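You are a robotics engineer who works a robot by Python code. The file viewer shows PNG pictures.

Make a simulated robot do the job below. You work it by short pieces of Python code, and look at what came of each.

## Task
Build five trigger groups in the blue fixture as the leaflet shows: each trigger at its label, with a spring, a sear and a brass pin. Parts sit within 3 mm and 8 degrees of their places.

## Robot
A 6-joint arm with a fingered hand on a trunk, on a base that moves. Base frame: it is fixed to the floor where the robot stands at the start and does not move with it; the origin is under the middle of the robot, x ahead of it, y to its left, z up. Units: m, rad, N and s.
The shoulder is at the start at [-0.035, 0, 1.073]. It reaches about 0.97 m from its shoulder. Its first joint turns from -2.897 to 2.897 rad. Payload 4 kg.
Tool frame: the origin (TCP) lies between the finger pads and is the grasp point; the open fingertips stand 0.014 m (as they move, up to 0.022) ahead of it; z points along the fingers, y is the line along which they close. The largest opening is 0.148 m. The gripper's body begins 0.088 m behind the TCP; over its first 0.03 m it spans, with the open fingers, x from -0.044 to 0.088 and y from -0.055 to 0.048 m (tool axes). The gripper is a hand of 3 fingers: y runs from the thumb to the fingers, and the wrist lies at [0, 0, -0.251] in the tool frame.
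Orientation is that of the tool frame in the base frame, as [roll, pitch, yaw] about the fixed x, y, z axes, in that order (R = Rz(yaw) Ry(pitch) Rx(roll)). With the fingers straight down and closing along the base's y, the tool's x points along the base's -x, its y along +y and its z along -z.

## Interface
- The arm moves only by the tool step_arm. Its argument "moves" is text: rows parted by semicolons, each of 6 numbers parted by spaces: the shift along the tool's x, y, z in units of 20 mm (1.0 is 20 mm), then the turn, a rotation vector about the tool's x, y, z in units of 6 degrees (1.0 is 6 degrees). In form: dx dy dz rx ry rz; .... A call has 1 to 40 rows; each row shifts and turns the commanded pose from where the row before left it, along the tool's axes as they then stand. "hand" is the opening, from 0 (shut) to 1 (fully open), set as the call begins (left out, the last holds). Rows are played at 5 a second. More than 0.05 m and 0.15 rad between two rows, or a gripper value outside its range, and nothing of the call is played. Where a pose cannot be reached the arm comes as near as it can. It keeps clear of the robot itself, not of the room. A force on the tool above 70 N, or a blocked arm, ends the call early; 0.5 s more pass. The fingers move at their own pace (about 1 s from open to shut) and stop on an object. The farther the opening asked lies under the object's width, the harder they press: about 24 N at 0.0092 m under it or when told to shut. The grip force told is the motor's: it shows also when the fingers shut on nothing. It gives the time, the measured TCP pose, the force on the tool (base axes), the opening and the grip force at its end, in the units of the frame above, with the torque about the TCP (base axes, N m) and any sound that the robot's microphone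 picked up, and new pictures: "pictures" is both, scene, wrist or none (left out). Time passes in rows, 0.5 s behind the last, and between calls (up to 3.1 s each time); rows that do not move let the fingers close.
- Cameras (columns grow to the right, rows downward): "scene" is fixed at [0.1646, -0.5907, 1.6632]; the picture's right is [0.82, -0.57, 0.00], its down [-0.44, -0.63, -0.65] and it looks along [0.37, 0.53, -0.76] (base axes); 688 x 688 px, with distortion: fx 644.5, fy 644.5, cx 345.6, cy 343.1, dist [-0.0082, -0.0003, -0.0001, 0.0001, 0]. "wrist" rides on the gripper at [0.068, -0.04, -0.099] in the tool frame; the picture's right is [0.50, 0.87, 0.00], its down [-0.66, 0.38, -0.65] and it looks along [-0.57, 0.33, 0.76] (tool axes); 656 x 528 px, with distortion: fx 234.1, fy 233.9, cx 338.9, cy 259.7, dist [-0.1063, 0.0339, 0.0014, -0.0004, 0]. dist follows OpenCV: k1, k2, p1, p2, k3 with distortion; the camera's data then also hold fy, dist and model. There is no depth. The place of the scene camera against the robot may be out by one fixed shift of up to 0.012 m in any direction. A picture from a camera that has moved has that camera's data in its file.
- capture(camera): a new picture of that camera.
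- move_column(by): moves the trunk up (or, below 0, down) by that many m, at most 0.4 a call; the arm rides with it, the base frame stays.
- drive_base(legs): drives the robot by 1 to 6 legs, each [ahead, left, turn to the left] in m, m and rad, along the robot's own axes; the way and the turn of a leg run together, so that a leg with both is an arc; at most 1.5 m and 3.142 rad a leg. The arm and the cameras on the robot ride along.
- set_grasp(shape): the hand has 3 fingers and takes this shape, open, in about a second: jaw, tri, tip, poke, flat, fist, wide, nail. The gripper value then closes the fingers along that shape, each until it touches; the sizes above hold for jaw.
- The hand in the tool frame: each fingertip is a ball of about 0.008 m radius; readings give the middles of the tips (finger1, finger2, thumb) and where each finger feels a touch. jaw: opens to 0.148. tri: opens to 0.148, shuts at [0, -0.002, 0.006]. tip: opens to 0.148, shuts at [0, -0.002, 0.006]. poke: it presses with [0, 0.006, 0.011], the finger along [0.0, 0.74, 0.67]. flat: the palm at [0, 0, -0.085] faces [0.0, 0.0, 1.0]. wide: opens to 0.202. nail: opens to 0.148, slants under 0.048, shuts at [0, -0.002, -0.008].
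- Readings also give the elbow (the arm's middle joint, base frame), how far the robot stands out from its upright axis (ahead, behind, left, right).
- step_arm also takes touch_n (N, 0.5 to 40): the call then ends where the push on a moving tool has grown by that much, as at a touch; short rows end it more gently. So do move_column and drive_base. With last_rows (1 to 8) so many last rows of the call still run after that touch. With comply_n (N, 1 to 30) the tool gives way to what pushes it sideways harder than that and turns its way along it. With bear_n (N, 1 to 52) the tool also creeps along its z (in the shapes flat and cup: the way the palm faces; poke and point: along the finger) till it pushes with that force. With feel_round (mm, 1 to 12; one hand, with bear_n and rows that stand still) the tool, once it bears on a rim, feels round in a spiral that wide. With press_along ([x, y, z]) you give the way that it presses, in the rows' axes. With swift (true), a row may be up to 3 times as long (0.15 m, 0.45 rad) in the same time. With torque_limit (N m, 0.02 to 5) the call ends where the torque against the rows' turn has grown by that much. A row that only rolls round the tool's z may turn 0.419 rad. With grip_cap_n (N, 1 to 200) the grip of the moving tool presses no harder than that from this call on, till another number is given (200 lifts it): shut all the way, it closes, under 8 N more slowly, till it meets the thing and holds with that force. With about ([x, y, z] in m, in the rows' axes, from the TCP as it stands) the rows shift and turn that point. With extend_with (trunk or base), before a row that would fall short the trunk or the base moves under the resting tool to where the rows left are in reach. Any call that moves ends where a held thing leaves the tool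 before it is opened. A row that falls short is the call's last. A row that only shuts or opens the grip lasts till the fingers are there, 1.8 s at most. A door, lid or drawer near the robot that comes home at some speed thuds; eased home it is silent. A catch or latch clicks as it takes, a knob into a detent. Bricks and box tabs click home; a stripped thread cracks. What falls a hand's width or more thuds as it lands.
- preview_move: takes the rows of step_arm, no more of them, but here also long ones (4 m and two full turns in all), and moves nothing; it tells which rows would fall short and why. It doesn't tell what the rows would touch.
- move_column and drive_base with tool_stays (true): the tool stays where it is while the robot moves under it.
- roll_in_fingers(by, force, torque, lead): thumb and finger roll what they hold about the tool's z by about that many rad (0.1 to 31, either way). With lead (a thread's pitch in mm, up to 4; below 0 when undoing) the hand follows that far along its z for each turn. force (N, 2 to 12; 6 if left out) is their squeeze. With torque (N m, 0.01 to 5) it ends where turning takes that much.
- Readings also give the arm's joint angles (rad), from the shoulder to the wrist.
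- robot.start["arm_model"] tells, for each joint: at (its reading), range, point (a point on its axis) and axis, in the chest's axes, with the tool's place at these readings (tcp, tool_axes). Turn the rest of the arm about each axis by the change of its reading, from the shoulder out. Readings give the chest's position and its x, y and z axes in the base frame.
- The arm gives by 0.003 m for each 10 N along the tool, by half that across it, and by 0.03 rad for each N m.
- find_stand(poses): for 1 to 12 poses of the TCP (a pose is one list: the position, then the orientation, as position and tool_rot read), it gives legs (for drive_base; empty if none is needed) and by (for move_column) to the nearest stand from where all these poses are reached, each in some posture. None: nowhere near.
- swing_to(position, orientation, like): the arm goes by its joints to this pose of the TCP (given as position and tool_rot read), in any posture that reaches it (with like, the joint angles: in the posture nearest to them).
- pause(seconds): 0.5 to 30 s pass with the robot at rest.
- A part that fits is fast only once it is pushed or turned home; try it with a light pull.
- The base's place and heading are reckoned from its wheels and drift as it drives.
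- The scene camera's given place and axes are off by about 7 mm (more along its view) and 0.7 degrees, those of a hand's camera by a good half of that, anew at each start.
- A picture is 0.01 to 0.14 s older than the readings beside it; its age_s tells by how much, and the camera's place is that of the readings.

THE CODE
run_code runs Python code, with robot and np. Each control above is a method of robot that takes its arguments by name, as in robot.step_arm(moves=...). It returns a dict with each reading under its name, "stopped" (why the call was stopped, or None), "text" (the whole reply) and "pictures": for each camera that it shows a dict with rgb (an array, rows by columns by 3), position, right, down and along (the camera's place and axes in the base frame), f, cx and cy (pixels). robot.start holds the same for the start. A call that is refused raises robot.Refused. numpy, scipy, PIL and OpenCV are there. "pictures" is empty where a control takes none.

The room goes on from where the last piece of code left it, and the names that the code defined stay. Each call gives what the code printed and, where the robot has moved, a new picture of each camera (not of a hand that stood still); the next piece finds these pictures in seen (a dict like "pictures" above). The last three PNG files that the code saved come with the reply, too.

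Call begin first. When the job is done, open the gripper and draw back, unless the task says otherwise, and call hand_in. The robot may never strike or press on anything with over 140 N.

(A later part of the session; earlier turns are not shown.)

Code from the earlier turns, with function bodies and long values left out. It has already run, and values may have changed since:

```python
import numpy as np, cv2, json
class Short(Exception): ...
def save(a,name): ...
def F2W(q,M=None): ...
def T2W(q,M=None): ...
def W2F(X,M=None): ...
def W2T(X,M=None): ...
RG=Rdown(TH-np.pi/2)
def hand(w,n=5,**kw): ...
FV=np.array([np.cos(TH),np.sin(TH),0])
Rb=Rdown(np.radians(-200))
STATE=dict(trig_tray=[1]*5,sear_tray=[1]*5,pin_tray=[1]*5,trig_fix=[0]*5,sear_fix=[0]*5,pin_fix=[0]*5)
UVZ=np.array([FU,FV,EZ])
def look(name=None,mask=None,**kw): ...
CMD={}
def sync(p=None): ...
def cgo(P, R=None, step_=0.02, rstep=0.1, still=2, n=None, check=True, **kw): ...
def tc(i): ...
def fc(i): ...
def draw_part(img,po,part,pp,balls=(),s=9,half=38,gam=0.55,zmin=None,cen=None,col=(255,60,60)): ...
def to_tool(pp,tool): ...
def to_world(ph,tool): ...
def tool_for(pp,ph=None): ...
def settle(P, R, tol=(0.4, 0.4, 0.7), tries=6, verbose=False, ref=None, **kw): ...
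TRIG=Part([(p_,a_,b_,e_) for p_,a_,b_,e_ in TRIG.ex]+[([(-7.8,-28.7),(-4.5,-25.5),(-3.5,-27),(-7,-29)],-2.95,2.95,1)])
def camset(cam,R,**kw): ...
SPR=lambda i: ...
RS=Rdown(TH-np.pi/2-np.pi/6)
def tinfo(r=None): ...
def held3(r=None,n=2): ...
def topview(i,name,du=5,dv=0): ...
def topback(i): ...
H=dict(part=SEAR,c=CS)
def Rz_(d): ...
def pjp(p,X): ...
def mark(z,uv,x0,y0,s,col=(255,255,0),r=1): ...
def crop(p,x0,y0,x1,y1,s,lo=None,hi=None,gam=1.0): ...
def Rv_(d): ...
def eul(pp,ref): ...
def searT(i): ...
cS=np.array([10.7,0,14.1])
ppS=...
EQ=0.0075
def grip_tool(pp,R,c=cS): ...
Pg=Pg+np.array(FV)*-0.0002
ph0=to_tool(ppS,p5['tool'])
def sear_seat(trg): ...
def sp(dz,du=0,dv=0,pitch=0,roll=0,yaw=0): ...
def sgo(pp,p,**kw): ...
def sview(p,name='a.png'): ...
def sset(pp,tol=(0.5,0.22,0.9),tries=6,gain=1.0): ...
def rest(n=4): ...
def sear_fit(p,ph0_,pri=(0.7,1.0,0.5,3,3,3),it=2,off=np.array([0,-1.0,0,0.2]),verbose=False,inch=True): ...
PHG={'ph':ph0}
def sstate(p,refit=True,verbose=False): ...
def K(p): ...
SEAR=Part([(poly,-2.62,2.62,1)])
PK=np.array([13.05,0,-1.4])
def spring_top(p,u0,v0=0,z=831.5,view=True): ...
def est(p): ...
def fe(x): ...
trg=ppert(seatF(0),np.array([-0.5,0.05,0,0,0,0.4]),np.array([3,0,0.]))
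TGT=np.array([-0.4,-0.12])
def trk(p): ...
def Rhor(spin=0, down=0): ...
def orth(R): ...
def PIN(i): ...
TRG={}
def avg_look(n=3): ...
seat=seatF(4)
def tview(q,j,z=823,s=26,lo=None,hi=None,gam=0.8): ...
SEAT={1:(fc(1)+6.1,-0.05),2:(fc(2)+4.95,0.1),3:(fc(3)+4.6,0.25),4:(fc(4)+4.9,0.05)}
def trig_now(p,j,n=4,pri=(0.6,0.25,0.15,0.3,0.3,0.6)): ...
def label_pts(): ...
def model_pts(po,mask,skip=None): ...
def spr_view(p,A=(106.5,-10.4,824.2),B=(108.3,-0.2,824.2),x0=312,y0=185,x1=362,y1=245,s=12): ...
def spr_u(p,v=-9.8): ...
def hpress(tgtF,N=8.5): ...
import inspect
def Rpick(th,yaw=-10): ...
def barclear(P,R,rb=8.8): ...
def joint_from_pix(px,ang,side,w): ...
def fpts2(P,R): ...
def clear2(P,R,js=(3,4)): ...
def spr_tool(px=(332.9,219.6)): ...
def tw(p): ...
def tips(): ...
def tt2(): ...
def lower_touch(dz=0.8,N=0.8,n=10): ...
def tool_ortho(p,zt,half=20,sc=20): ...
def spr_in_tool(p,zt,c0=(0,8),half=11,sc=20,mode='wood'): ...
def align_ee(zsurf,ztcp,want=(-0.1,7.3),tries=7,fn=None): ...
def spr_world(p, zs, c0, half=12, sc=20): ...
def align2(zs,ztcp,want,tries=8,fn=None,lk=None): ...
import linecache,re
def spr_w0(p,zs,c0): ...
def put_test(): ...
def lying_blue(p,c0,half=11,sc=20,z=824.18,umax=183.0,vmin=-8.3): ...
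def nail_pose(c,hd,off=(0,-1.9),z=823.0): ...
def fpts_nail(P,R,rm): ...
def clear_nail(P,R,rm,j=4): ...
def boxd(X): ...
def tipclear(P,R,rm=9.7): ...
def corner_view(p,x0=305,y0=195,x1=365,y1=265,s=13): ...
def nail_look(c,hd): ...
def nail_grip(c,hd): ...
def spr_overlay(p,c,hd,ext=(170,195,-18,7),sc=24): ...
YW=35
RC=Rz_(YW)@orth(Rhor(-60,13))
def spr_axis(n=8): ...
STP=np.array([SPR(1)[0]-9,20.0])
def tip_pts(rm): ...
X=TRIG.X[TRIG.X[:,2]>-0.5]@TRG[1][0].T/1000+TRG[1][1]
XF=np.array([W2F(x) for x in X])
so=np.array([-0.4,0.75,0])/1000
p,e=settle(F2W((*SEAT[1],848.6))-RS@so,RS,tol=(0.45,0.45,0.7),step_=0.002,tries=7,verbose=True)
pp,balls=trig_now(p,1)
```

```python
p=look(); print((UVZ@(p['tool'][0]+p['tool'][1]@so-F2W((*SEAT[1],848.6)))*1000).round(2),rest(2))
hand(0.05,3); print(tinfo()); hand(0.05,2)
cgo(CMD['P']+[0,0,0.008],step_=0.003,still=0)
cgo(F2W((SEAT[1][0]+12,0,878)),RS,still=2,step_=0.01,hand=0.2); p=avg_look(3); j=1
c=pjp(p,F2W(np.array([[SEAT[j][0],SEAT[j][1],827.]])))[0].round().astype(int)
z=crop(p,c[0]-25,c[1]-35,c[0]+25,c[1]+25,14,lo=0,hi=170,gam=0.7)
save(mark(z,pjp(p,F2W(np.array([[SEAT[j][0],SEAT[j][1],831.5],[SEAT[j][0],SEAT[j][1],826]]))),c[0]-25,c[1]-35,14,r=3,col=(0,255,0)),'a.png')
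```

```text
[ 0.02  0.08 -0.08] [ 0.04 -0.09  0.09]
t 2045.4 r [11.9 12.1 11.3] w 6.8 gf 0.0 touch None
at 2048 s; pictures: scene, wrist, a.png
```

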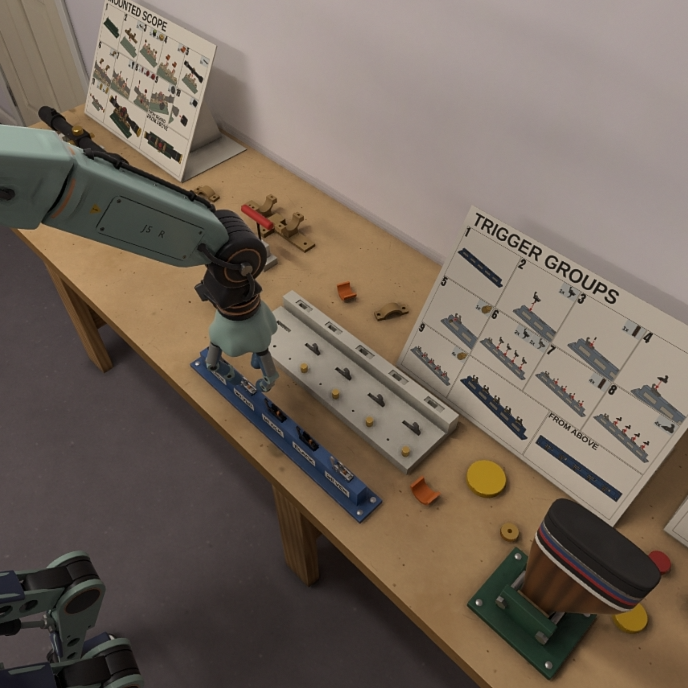

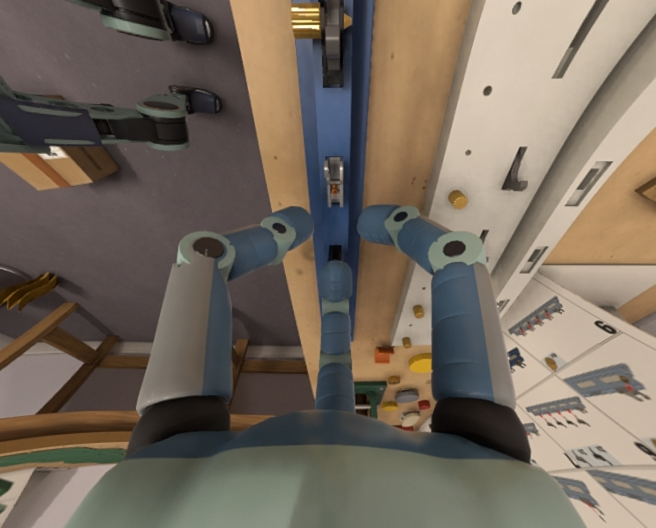

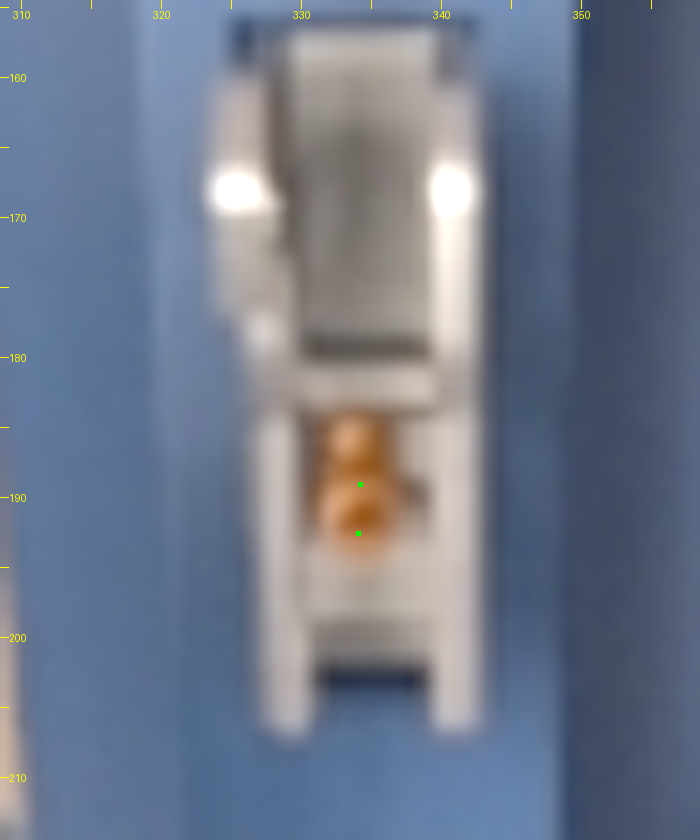

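```python
ks=sorted([k for k in linecache.cache if re.match(r'code\d+$',k)],key=lambda k:int(k[4:]))
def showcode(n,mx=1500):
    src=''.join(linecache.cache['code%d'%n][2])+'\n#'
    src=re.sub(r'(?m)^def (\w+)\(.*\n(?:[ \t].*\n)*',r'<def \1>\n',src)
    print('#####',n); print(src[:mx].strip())
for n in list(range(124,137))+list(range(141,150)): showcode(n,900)
```

```text
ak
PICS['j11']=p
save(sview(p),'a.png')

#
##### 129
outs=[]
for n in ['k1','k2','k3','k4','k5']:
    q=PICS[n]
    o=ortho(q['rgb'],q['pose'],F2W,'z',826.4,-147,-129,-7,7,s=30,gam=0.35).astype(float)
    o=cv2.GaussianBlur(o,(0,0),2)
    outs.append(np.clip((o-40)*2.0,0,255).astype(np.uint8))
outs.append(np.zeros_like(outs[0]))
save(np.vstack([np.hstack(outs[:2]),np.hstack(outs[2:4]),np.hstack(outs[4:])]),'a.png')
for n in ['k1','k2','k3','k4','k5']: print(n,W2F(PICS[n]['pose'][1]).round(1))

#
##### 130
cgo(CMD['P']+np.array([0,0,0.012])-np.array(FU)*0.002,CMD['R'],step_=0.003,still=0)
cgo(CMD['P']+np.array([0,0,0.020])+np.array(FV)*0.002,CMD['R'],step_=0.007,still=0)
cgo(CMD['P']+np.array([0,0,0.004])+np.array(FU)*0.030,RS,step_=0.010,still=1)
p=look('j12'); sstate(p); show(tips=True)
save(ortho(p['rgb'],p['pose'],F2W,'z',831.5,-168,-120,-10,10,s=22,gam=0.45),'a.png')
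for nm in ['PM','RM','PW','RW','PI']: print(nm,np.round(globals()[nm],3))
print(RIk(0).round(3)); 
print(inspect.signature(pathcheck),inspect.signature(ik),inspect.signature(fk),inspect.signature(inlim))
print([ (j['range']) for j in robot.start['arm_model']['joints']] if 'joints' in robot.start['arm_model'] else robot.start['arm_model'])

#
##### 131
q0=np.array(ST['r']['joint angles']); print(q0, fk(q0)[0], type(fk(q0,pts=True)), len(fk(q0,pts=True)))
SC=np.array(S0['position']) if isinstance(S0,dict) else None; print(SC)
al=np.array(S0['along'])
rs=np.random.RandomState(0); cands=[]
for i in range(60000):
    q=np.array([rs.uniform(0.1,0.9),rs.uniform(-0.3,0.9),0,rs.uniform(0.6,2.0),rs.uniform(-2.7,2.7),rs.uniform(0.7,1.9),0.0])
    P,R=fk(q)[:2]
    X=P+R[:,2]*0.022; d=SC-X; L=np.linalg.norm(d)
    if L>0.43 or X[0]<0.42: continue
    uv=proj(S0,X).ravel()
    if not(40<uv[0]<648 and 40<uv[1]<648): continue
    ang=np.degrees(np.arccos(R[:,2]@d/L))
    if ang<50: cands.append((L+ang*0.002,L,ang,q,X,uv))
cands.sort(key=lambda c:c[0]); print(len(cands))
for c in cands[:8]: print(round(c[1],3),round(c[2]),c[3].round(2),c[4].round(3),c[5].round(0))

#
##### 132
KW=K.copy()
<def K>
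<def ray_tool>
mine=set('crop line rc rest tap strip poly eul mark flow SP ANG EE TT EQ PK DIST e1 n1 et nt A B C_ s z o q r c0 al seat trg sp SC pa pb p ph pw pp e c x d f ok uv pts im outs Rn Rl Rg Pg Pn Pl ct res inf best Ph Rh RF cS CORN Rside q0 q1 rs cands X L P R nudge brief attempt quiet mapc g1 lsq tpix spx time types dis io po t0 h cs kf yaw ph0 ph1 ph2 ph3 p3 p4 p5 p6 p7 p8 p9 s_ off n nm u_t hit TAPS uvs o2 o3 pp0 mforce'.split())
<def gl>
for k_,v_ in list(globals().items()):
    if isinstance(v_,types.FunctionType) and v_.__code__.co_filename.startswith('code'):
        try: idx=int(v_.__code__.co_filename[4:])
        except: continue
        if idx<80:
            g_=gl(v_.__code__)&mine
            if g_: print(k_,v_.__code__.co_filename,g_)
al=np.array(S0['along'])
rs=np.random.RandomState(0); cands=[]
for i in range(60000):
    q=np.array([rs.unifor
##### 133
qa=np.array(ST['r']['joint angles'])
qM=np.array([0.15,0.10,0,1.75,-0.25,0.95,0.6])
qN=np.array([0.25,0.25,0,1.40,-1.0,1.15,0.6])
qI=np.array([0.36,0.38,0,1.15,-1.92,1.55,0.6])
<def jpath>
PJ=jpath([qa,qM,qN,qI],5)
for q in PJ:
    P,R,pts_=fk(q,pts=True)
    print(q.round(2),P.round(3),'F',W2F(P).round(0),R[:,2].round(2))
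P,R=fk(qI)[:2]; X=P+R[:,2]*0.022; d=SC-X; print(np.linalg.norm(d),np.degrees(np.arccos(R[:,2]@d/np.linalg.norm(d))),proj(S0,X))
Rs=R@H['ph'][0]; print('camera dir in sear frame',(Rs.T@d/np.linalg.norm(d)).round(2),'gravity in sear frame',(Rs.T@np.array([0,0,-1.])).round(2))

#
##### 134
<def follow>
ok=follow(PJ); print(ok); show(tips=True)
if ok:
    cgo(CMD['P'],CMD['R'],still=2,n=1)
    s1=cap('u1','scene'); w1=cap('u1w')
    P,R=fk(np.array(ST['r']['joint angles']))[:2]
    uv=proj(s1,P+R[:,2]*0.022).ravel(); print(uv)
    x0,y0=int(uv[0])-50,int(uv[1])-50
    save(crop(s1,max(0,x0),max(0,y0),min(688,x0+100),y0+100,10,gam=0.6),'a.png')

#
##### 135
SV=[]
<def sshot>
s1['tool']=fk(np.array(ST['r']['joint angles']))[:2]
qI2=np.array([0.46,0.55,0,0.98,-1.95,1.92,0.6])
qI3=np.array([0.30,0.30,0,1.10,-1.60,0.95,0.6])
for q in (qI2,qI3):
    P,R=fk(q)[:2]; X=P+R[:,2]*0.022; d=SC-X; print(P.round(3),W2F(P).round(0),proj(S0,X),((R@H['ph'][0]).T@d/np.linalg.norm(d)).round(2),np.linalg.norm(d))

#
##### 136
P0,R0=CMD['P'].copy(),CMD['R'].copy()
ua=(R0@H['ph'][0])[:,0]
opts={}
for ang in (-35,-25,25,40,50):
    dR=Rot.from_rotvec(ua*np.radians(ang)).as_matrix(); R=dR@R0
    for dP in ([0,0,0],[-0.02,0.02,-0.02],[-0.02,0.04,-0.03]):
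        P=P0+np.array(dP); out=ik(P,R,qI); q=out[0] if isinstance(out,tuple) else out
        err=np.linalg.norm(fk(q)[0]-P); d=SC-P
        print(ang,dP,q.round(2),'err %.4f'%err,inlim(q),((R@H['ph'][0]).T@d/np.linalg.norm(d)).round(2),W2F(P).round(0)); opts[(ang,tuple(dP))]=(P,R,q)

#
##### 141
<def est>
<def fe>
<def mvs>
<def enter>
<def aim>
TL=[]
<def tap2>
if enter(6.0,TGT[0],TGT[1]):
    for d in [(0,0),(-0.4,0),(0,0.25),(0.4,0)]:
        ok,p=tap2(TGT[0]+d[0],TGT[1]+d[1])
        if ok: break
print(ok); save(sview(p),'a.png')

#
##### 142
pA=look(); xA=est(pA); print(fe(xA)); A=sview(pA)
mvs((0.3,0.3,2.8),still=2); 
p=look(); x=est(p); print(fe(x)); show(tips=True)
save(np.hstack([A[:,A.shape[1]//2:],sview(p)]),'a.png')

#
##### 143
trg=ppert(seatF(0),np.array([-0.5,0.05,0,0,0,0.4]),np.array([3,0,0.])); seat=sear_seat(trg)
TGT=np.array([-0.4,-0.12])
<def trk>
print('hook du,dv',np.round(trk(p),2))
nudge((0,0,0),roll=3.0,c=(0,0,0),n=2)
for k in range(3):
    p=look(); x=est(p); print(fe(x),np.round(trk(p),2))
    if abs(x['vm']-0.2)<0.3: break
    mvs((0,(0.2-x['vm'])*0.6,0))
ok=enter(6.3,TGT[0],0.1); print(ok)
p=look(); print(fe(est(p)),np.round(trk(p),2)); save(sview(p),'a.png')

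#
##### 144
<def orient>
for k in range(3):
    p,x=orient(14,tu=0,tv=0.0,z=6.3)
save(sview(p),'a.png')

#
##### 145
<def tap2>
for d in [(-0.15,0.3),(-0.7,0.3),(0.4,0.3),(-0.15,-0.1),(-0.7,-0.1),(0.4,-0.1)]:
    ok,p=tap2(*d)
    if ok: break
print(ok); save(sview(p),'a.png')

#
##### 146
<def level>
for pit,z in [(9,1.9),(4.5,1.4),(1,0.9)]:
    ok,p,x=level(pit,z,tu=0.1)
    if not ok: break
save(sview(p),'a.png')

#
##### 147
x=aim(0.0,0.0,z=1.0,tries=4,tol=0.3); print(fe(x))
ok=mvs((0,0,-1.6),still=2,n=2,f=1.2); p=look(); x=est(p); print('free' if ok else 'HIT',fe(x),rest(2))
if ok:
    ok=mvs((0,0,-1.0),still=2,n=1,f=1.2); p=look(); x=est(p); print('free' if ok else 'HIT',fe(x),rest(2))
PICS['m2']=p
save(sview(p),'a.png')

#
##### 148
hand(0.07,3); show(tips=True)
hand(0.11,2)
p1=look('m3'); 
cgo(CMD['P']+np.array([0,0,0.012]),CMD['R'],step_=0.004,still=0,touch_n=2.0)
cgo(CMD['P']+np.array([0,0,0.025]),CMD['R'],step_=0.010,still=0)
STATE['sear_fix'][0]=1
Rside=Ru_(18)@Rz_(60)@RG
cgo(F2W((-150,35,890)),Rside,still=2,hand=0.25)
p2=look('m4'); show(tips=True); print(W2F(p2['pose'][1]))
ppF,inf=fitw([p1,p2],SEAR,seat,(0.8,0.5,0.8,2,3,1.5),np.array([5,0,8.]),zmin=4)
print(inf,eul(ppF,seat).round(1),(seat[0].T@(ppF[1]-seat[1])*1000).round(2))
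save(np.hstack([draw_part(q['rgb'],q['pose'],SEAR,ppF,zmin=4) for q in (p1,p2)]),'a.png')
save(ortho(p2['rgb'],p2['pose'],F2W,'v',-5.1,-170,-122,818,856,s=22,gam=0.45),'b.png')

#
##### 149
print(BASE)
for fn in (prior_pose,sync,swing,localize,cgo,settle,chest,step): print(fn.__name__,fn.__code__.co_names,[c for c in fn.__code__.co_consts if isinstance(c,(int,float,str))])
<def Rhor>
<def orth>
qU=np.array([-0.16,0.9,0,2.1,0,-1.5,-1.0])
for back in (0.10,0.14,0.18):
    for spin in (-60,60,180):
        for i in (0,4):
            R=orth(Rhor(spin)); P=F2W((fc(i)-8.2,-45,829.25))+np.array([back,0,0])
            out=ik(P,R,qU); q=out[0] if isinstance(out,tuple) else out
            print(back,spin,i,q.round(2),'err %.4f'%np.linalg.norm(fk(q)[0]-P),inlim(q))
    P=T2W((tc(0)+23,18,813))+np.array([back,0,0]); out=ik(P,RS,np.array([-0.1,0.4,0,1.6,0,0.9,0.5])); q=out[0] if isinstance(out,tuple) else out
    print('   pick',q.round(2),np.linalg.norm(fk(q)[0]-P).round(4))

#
at 2048 s; pictures: none, as the robot has not moved
```

```python
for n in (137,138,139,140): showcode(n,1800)
hit=[int(k[4:]) for k in ks if 'searT(' in ''.join(linecache.cache[k][2]) and int(k[4:])<140]; print(hit)
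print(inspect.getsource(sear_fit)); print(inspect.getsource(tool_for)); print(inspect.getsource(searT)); print(EQ,cS,PK,tc(1),H.keys())
```

```text
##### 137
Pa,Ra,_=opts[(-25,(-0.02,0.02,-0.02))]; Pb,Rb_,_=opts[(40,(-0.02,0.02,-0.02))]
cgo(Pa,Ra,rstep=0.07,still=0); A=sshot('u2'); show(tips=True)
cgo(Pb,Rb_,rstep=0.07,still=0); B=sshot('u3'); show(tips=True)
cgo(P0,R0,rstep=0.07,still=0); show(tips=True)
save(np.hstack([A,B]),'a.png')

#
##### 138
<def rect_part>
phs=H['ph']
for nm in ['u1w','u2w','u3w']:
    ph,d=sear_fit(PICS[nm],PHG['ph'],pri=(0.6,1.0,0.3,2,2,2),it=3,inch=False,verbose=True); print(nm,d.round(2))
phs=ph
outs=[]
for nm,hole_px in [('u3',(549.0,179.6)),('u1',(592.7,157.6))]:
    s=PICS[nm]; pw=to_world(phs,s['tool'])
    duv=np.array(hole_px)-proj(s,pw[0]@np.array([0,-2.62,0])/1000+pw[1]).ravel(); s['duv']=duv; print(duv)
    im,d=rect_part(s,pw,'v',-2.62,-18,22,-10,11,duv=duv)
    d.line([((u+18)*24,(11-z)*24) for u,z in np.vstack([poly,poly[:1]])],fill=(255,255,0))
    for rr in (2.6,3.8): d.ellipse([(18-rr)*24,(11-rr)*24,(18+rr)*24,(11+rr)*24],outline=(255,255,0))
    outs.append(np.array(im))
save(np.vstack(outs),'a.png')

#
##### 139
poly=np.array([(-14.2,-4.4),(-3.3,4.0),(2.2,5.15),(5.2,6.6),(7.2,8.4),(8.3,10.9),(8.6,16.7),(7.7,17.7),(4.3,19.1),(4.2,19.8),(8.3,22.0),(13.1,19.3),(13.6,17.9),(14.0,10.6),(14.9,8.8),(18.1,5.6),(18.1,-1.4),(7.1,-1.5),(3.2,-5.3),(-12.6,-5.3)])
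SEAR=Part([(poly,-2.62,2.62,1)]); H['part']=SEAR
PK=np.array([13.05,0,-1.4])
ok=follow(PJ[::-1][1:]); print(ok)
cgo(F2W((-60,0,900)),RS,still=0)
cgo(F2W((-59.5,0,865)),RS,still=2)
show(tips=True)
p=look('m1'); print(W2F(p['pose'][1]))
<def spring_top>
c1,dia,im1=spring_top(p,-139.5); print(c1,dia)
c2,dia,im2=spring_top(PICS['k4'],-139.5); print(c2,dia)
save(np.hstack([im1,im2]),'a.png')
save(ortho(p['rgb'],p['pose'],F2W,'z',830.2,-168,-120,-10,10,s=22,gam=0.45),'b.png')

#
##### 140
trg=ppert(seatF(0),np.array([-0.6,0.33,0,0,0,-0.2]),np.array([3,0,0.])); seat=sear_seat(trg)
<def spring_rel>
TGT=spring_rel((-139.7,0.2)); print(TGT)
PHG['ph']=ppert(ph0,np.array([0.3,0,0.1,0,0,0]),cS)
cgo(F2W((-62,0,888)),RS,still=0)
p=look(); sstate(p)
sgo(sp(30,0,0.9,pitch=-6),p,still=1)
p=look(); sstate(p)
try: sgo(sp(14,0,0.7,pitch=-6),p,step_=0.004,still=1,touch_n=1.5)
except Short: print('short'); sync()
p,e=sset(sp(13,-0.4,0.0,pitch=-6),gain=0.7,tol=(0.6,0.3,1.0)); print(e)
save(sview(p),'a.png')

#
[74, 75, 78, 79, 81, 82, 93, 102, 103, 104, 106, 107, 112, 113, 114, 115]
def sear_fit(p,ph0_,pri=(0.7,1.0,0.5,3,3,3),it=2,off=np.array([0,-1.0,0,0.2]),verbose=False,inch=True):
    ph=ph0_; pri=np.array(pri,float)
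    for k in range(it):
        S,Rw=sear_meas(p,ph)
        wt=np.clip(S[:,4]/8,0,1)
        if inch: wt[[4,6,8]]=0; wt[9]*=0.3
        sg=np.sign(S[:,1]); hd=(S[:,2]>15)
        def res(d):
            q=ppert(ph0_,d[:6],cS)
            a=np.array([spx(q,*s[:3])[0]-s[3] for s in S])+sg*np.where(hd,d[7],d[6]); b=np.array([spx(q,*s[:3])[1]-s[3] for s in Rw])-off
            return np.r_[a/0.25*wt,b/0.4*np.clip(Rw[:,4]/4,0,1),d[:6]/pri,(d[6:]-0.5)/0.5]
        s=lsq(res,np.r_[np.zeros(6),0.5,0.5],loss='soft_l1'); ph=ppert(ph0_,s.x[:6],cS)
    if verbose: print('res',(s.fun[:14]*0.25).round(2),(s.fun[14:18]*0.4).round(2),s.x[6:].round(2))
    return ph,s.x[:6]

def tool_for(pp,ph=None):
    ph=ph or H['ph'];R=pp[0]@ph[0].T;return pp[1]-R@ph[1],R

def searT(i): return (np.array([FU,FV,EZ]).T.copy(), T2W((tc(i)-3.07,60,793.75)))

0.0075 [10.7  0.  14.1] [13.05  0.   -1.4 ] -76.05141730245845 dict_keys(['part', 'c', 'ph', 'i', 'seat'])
at 2048 s; pictures: none, as the robot has not moved
```

```python
TV={}
q=topview(1,'tv1'); TV[1]=avg_look(3)
for j in (2,3,4):
    camset(F2W((fc(j)+5,0,905)),Rb,still=3); TV[j]=avg_look(3)
ims=[]
for j in (1,2,3,4):
    q=TV[j]; c_,dia,im=spring_top(q,SEAT[j][0]); print(j,(c_-np.array(SEAT[j])).round(2),round(dia,2),W2F(q['pose'][1]).round(1),q['q'],q.get('uscan'))
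    ims.append(tview(q,j,z=830,s=22))
save(np.vstack(ims),'a.png')
```

```text
1 [-0.03  0.07] 8.97 [-67.4   0.4 905.3] {'n': 143, 'inl': 0.9, 'd': [-0.0, -0.4, -0.7, 0.0, 0.5, -1.0], 'sd': [0.16, 0.9, 0.21]} None
2 [ 0.   -0.23] 3.74 [  5.4  -0.7 906.2] {'n': 160, 'inl': 0.86, 'd': [-0.0, -0.0, -0.7, 0.1, 1.2, -1.7], 'sd': [0.16, 0.9, 0.21]} None
3 [0.41 0.07] 3.69 [ 77.3   0.4 906.2] {'n': 165, 'inl': 0.94, 'd': [-0.3, 0.8, 0.1, 0.3, 0.6, -0.6], 'sd': [0.07, 0.36, 0.19]} (np.float64(0.0), np.float64(4.5), np.float64(4.5))
4 [-0.04  1.03] 7.68 [149.3   0.1 905.7] {'n': 146, 'inl': 0.92, 'd': [0.3, 1.5, -0.0, 0.4, 0.3, -0.7], 'sd': [0.06, 0.17, 0.25]} (np.float64(0.0), np.float64(23.8), np.float64(23.8))
at 2061 s; pictures: scene, wrist, a.png
```

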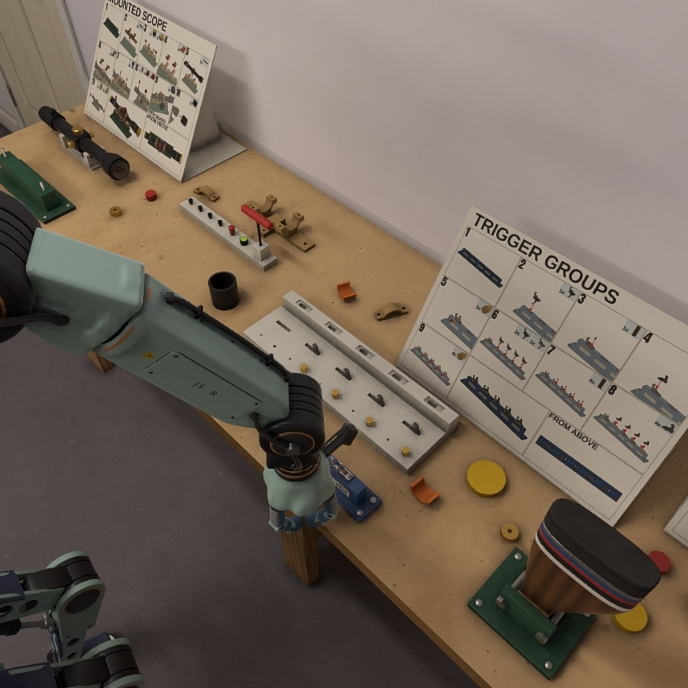

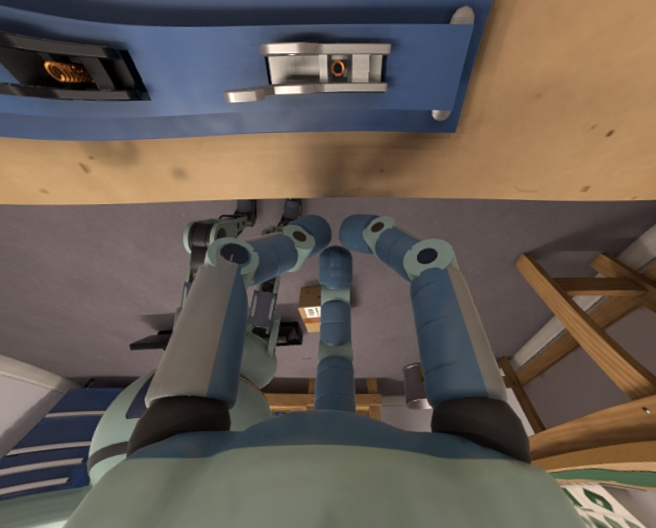

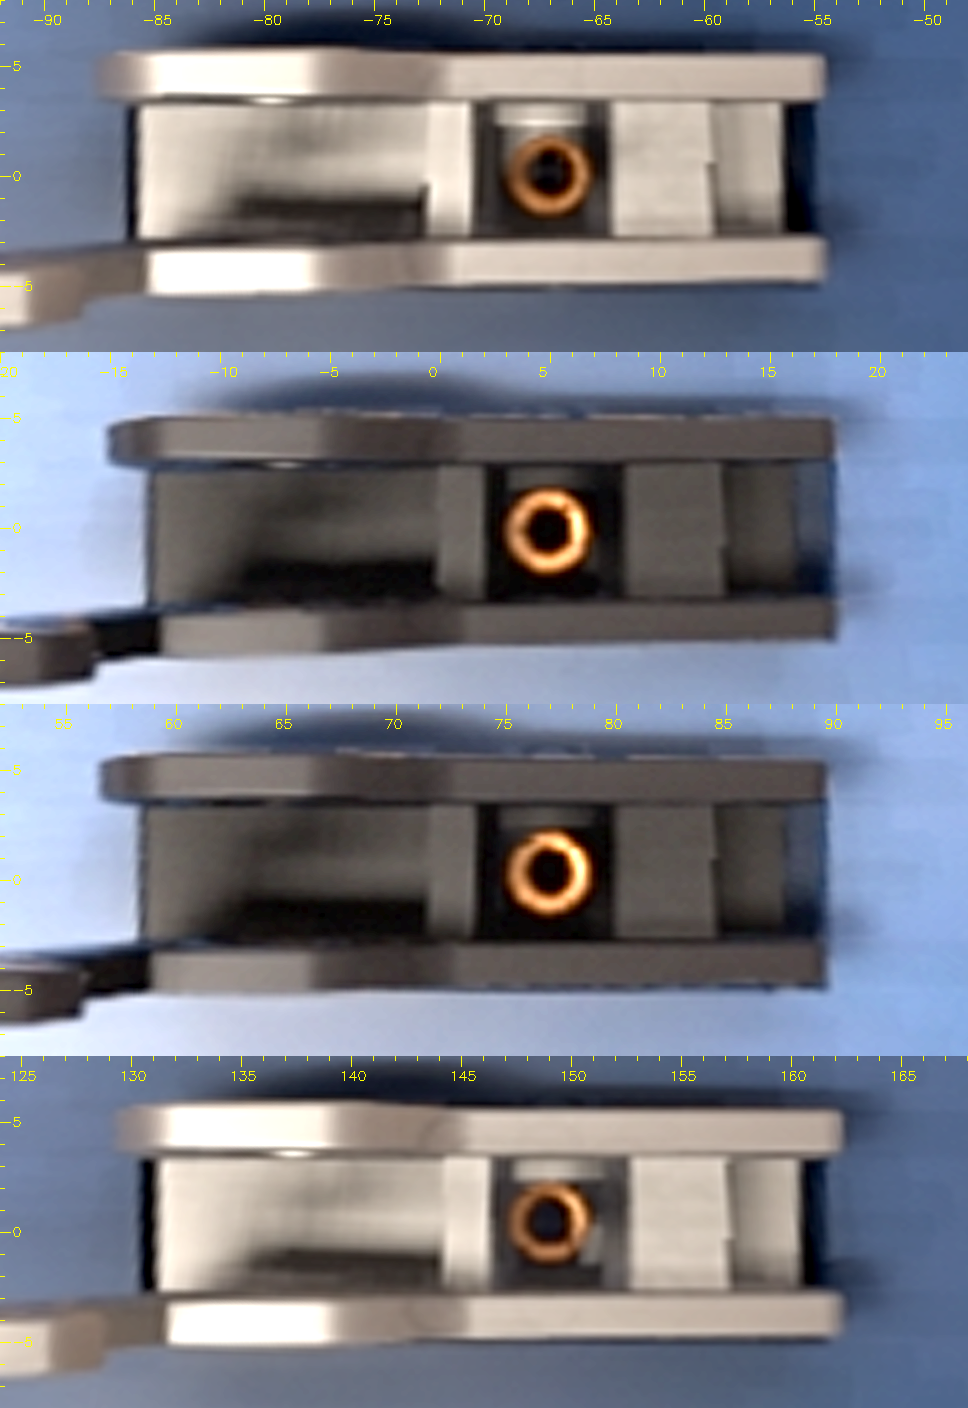

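```python
SPO={1:(0.35,-0.3),2:(-0.3,0.05),3:(0.15,0.0),4:(-0.5,0.0)}
topback(4)
RGS=Rv_(-3)@RS
def sear_pre(i):
    global ppS,Pg
    ppS=searT(i); Pg=grip_tool(ppS,RGS)
    cgo(np.r_[CMD['P'][:2],max(CMD['P'][2],0.885)],still=0,step_=0.012)
    cgo(np.r_[Pg[:2],0.885],RGS,still=0,hand=0.10,step_=0.025)
    cgo(Pg-RGS[:,2]*0.03,RGS,still=2,step_=0.012); sync(); CMD['R']=RGS.copy()
    p,e=settle(Pg-RGS[:,2]*0.024,RGS,tol=(0.5,0.5,0.9),tries=4); p=avg_look(3); print(e.round(2),W2T(Pg).round(2),p['q'],tinfo())
    ph,d=sear_fit(p,to_tool(ppS,p['tool']),verbose=True,it=3); print('fit d',d.round(2))
    return p,to_world(ph,p['tool'])
p,pw=sear_pre(1)
save(np.hstack([draw_part(p['rgb'],p['pose'],SEAR,ppS,zmin=3),draw_part(p['rgb'],p['pose'],SEAR,pw,zmin=3)]),'a.png')
```

```text
[-0.15 -0.34  0.3 ] [-68.81  60.01 815.34] {'n': 649, 'inl': 0.86, 'd': [0.6, 0.6, 0.5, -0.4, -1.3, 0.0], 'sd': [0.07, 0.1, 0.1]} t 2073.1 r [14.8 15.1 15.3] w 13.9 gf 0.1 touch None
res [ 0.05 -0.   -0.03 -0.01  0.   -0.04  0.    0.    0.    0.13  0.03 -0.   -0.07  0.09] [-0.36  0.55  0.61 -0.27] [0.66 0.26]
fit d [-0.29  0.21 -0.13 -0.13 -9.09 -0.13]
at 2073 s; pictures: scene, wrist, a.png
```

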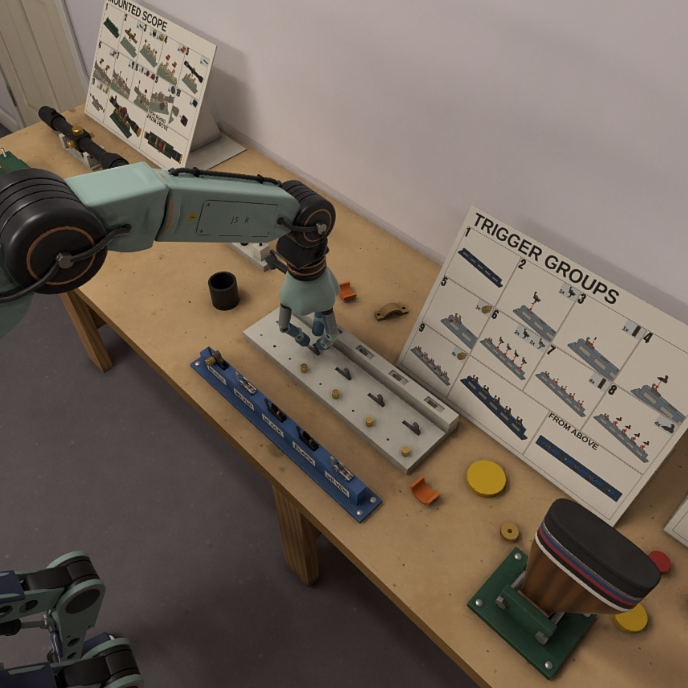

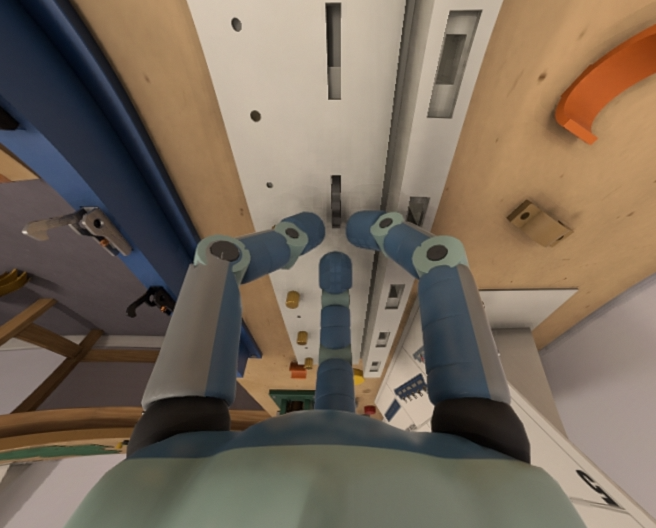

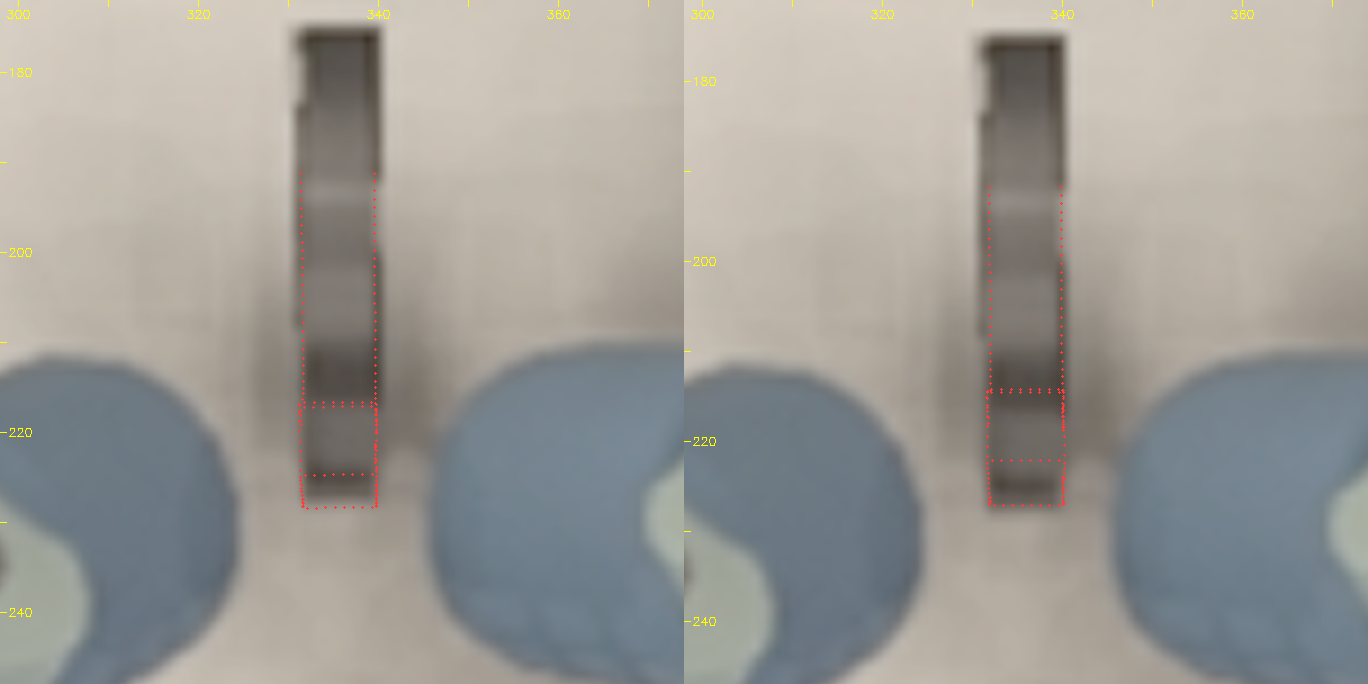

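```python
def sear_grip(i,dv=0.0):
    global ph0,ppS
    ppS=(ppS[0],ppS[1]+np.array(FV)*dv/1000); P=grip_tool(ppS,RGS)
    try:
        cgo(P-RGS[:,2]*0.004,RGS,step_=0.005,still=1,touch_n=2.0)
        p,e=settle(P,RGS,tol=(0.4,0.35,0.6),tries=6,step_=0.002,verbose=True)
    except Short: print('short'); sync(); raise
    p3=look(); print(tinfo(),rest(2))
    hand(0.0,6,grip_cap_n=4); print(tinfo()); hand(0.0,3); p5=look(); print(tinfo(),W2T(p5['tool'][0]).round(2),rest(2))
    ph0=to_tool(ppS,p5['tool']); H.update(part=SEAR,c=cS,ph=ph0); PHG['ph']=ph0
    return p3,p5
p3,p5=sear_grip(1,0.15)
cgo(CMD['P']+np.array([0,0,0.011]),CMD['R'],step_=0.004,still=1); print(tinfo()); hand(0.0,4); p7=avg_look(2); print(tinfo())
ph,d=sear_fit(p7,ph0,verbose=True,it=3); print(d.round(2))
save(np.hstack([draw_part(p5['rgb'],p5['pose'],SEAR,ppS,zmin=3),draw_part(p7['rgb'],p7['pose'],SEAR,to_world(ph0,p7['tool']))]),'a.png')
```

```text
e [ 0.4  -0.34  1.26] [ 4.2  1.9 -0.1] 0.86 [-0.62, -0.03, 0.04]
  e [-0.3  -0.43  0.33] [ 5.3  0.8 -0.1] 0.9 [0.05, -0.04, -0.46]
  e [-0.48  0.44 -0.63] [ 5.1  1.4 -0.2] 0.84 [0.02, -0.31, 0.22]
  e [ 0.45  0.32 -0.56] [ 6.3  1.3 -0.1] 0.88 [0.37, -0.49, 0.24]
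  e [-0.33 -0.51  0.34] [ 5.8  1.4 -0.1] 0.89 [0.13, -0.19, -0.05]
  e [-0.33  1.04  0.39] [ 5.9  0.9 -0.1] 0.88 [0.33, 0.45, -0.03]
t 2079.2 r [14.8 15.1 15.3] w 13.9 gf 0.1 touch None [-0.04  0.05  0.02]
t 2081.9 r [ 9.6  8.  10.2] w 2.3 gf 3.8 touch [[4.9, 0.7, 5.0], [-3.3, 0.9, 5.3], [0.3, -4.2, 6.2]]
t 2082.6 r [ 9.6  8.  10.2] w 2.3 gf 4.2 touch [[4.3, 0.5, 6.1], [-3.7, 0.5, 6.8], [0.8, -4.0, 6.4]] [-69.13  61.11 815.67] [ 0.24 -0.26 -0.33]
t 2084.3 r [ 9.8  8.  10.2] w 3.5 gf 4.3 touch [[3.2, 0.9, 6.2], [-2.7, 1.2, 6.7], [1.1, -3.6, 5.6]]
t 2085.2 r [ 9.8  8.  10.2] w 3.5 gf 4.3 touch [[3.8, 0.2, 5.9], [-3.1, 0.2, 6.0], [0.8, -5.0, 6.0]]
res [ 0.05 -0.9  -0.03  0.19  0.    0.15  0.    0.02 -0.   -0.13 -0.01  0.   -0.01 -0.04] [-0.09  0.26  0.15 -0.31] [0.45 0.58]
[-0.23  0.82 -0.02 -2.37 -1.63 -0.1 ]
at 2085 s; pictures: scene, wrist, a.png
```

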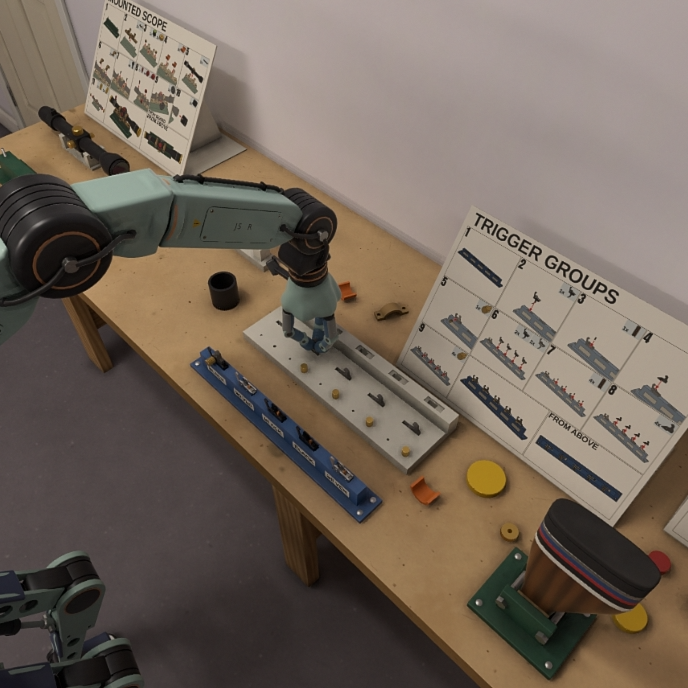

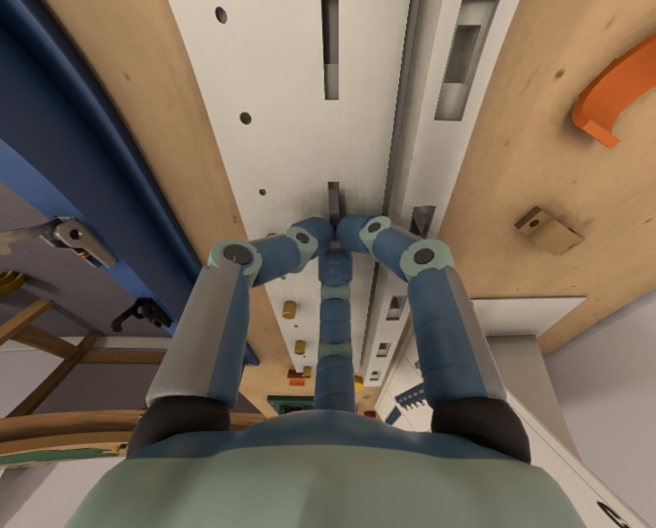

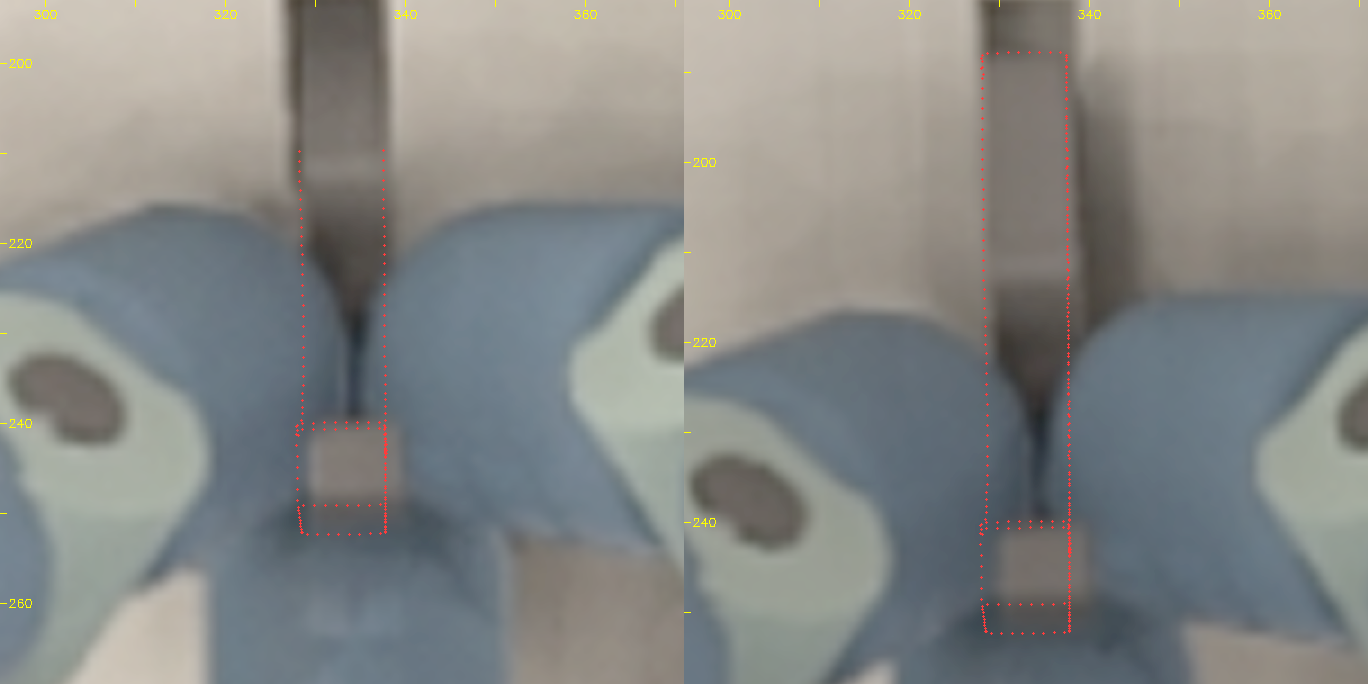

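```python
def sear_carry(j):
    global trg,seat,TGT
    STATE['sear_tray'][j]=0
    trg=TRG[j]; seat=sear_seat(trg); TGT=np.array([-0.45+SPO[j][0],SPO[j][1]])
    cgo(np.r_[CMD['P'][:2],0.886],step_=0.012,still=0)
    Ph,Rh=tool_for(sp(33,0,0.9,pitch=-6))
    cgo(np.r_[Ph[:2],0.888],Rh,step_=0.02,still=0); cgo(Ph,Rh,still=2); assert held3(n=3)
    p=avg_look(2); ph,d=sear_fit(p,H['ph'],verbose=True,it=3); print('in hand',d.round(2)); sstate(p)
    sgo(sp(28,0,0.6,pitch=-6),p,still=1)
    p=look(); sstate(p)
    try: sgo(sp(15,0,0.5,pitch=-6),p,step_=0.004,still=1,touch_n=1.5)
    except Short: print('short'); sync()
    p,e=sset(sp(13,-0.4,0.0,pitch=-6),gain=0.7,tol=(0.6,0.3,1.0)); print(e.round(2),tinfo())
    p=avg_look(2); print(fe(est(p)),np.round(trk(p),2)); return p
H['ph']=ph
p=sear_carry(1); save(sview(p),'a.png')
```

```text
res [-0.03 -0.03  0.07 -0.16  0.    0.05  0.    0.04 -0.    0.25 -0.02  0.18  0.   -0.21] [ 0.05  0.07  0.11 -0.35] [0.73 0.47]
in hand [ 0.03  0.48  0.14  1.06  0.1  -0.63]
  pocket [-0.11  1.98 34.78] hole [-0.18  2.   33.58] v nose 2.13 head 1.53 ypr [-0.2 -5.2  1.3] Fz -0.2
  pocket [-0.11  0.58 29.69] hole [-0.19  0.71 28.38] v nose 0.87 head 0.49 ypr [-0.6 -5.7  0.4] Fz -0.1
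  pocket [ 0.18  1.58 15.94] hole [ 0.13  0.91 14.56] v nose 0.44 head 0.61 ypr [ 2.7 -6.   1.8] Fz -0.3
  pocket [-1.18 -0.69 15.11] hole [-1.25 -0.91 13.83] v nose -1.04 head -1.14 ypr [ 0.9 -5.6  0.9] Fz -0.9
  pocket [-0.65  0.34 13.82] hole [-0.71 -0.23 12.63] v nose -0.60 head -0.61 ypr [ 2.3 -5.2  1.9] Fz 0.3
[0.37 0.09 0.38] t 2092.3 r [8.7 8.  9.8] w 4.3 gf 3.9 touch [[4.2, 0.4, 5.2], [-2.3, 0.7, 5.9], [0.9, -4.0, 5.5]]
u -0.65 v -0.37 z 13.82 | vp 0.33 head -0.64 mid -0.55 nose -0.62 pitch -5.3 tcp [-70.85  -0.57 864.63] [ 0.02 -0.71]
at 2092 s; pictures: scene, wrist, a.png
```

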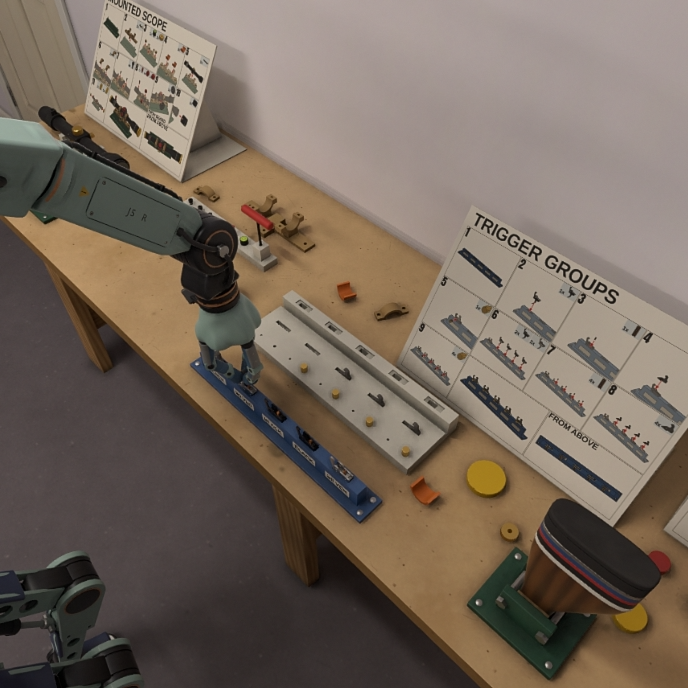

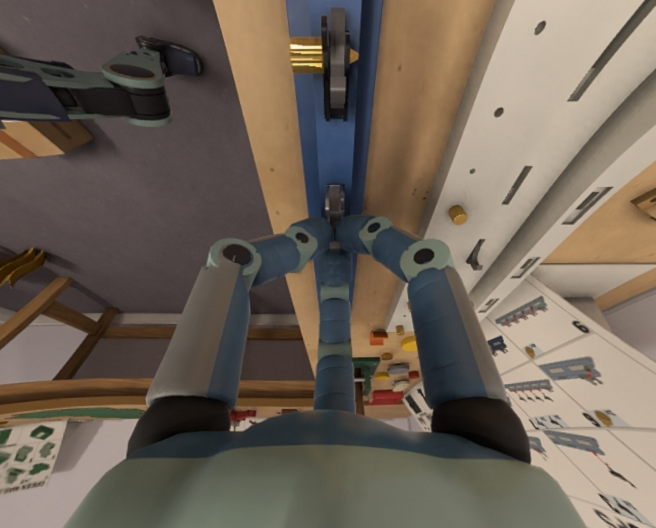

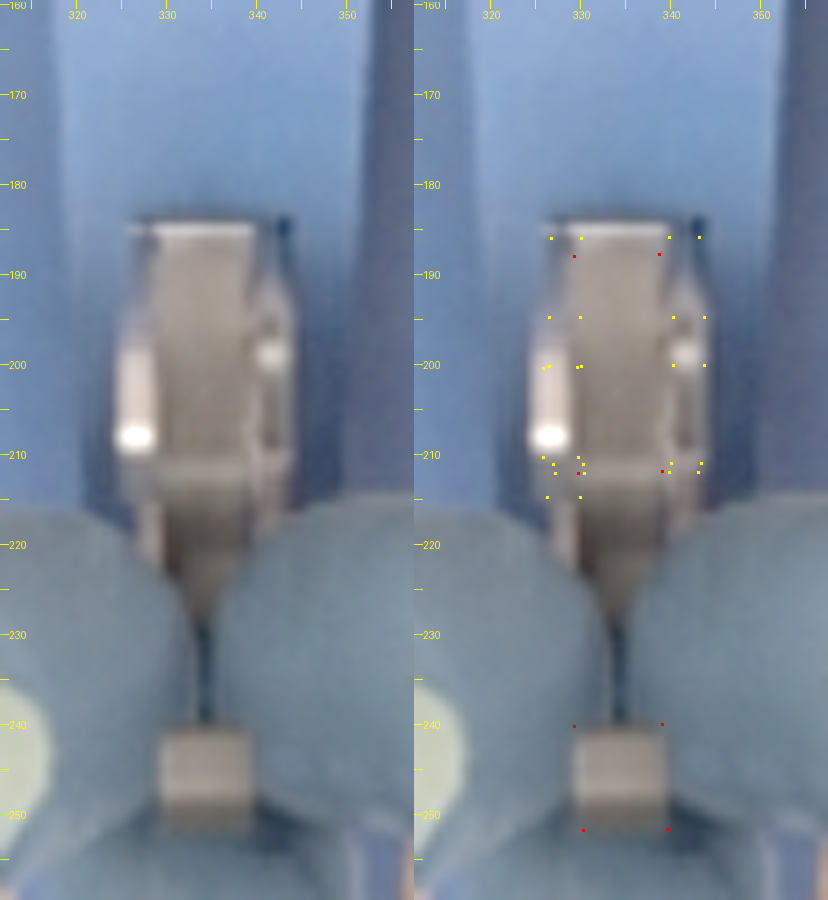

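```python
import inspect
p=avg_look(3)
print(fe(est(p)),eul(to_world(H['ph'],p['tool']),seat).round(1),np.round(trk(p),2),TGT)
save(sview(p),'a.png') if 'save' in globals() else None
```

```text
u -0.64 v -0.29 z 13.83 | vp 0.57 head -0.66 mid -0.50 nose -0.57 pitch -5.1 tcp [-70.84  -0.57 864.63] [ 2.8 -5.1  2.4] [ 0.08 -0.75] [-0.1 -0.3]
at 2092 s; pictures: a.png
```

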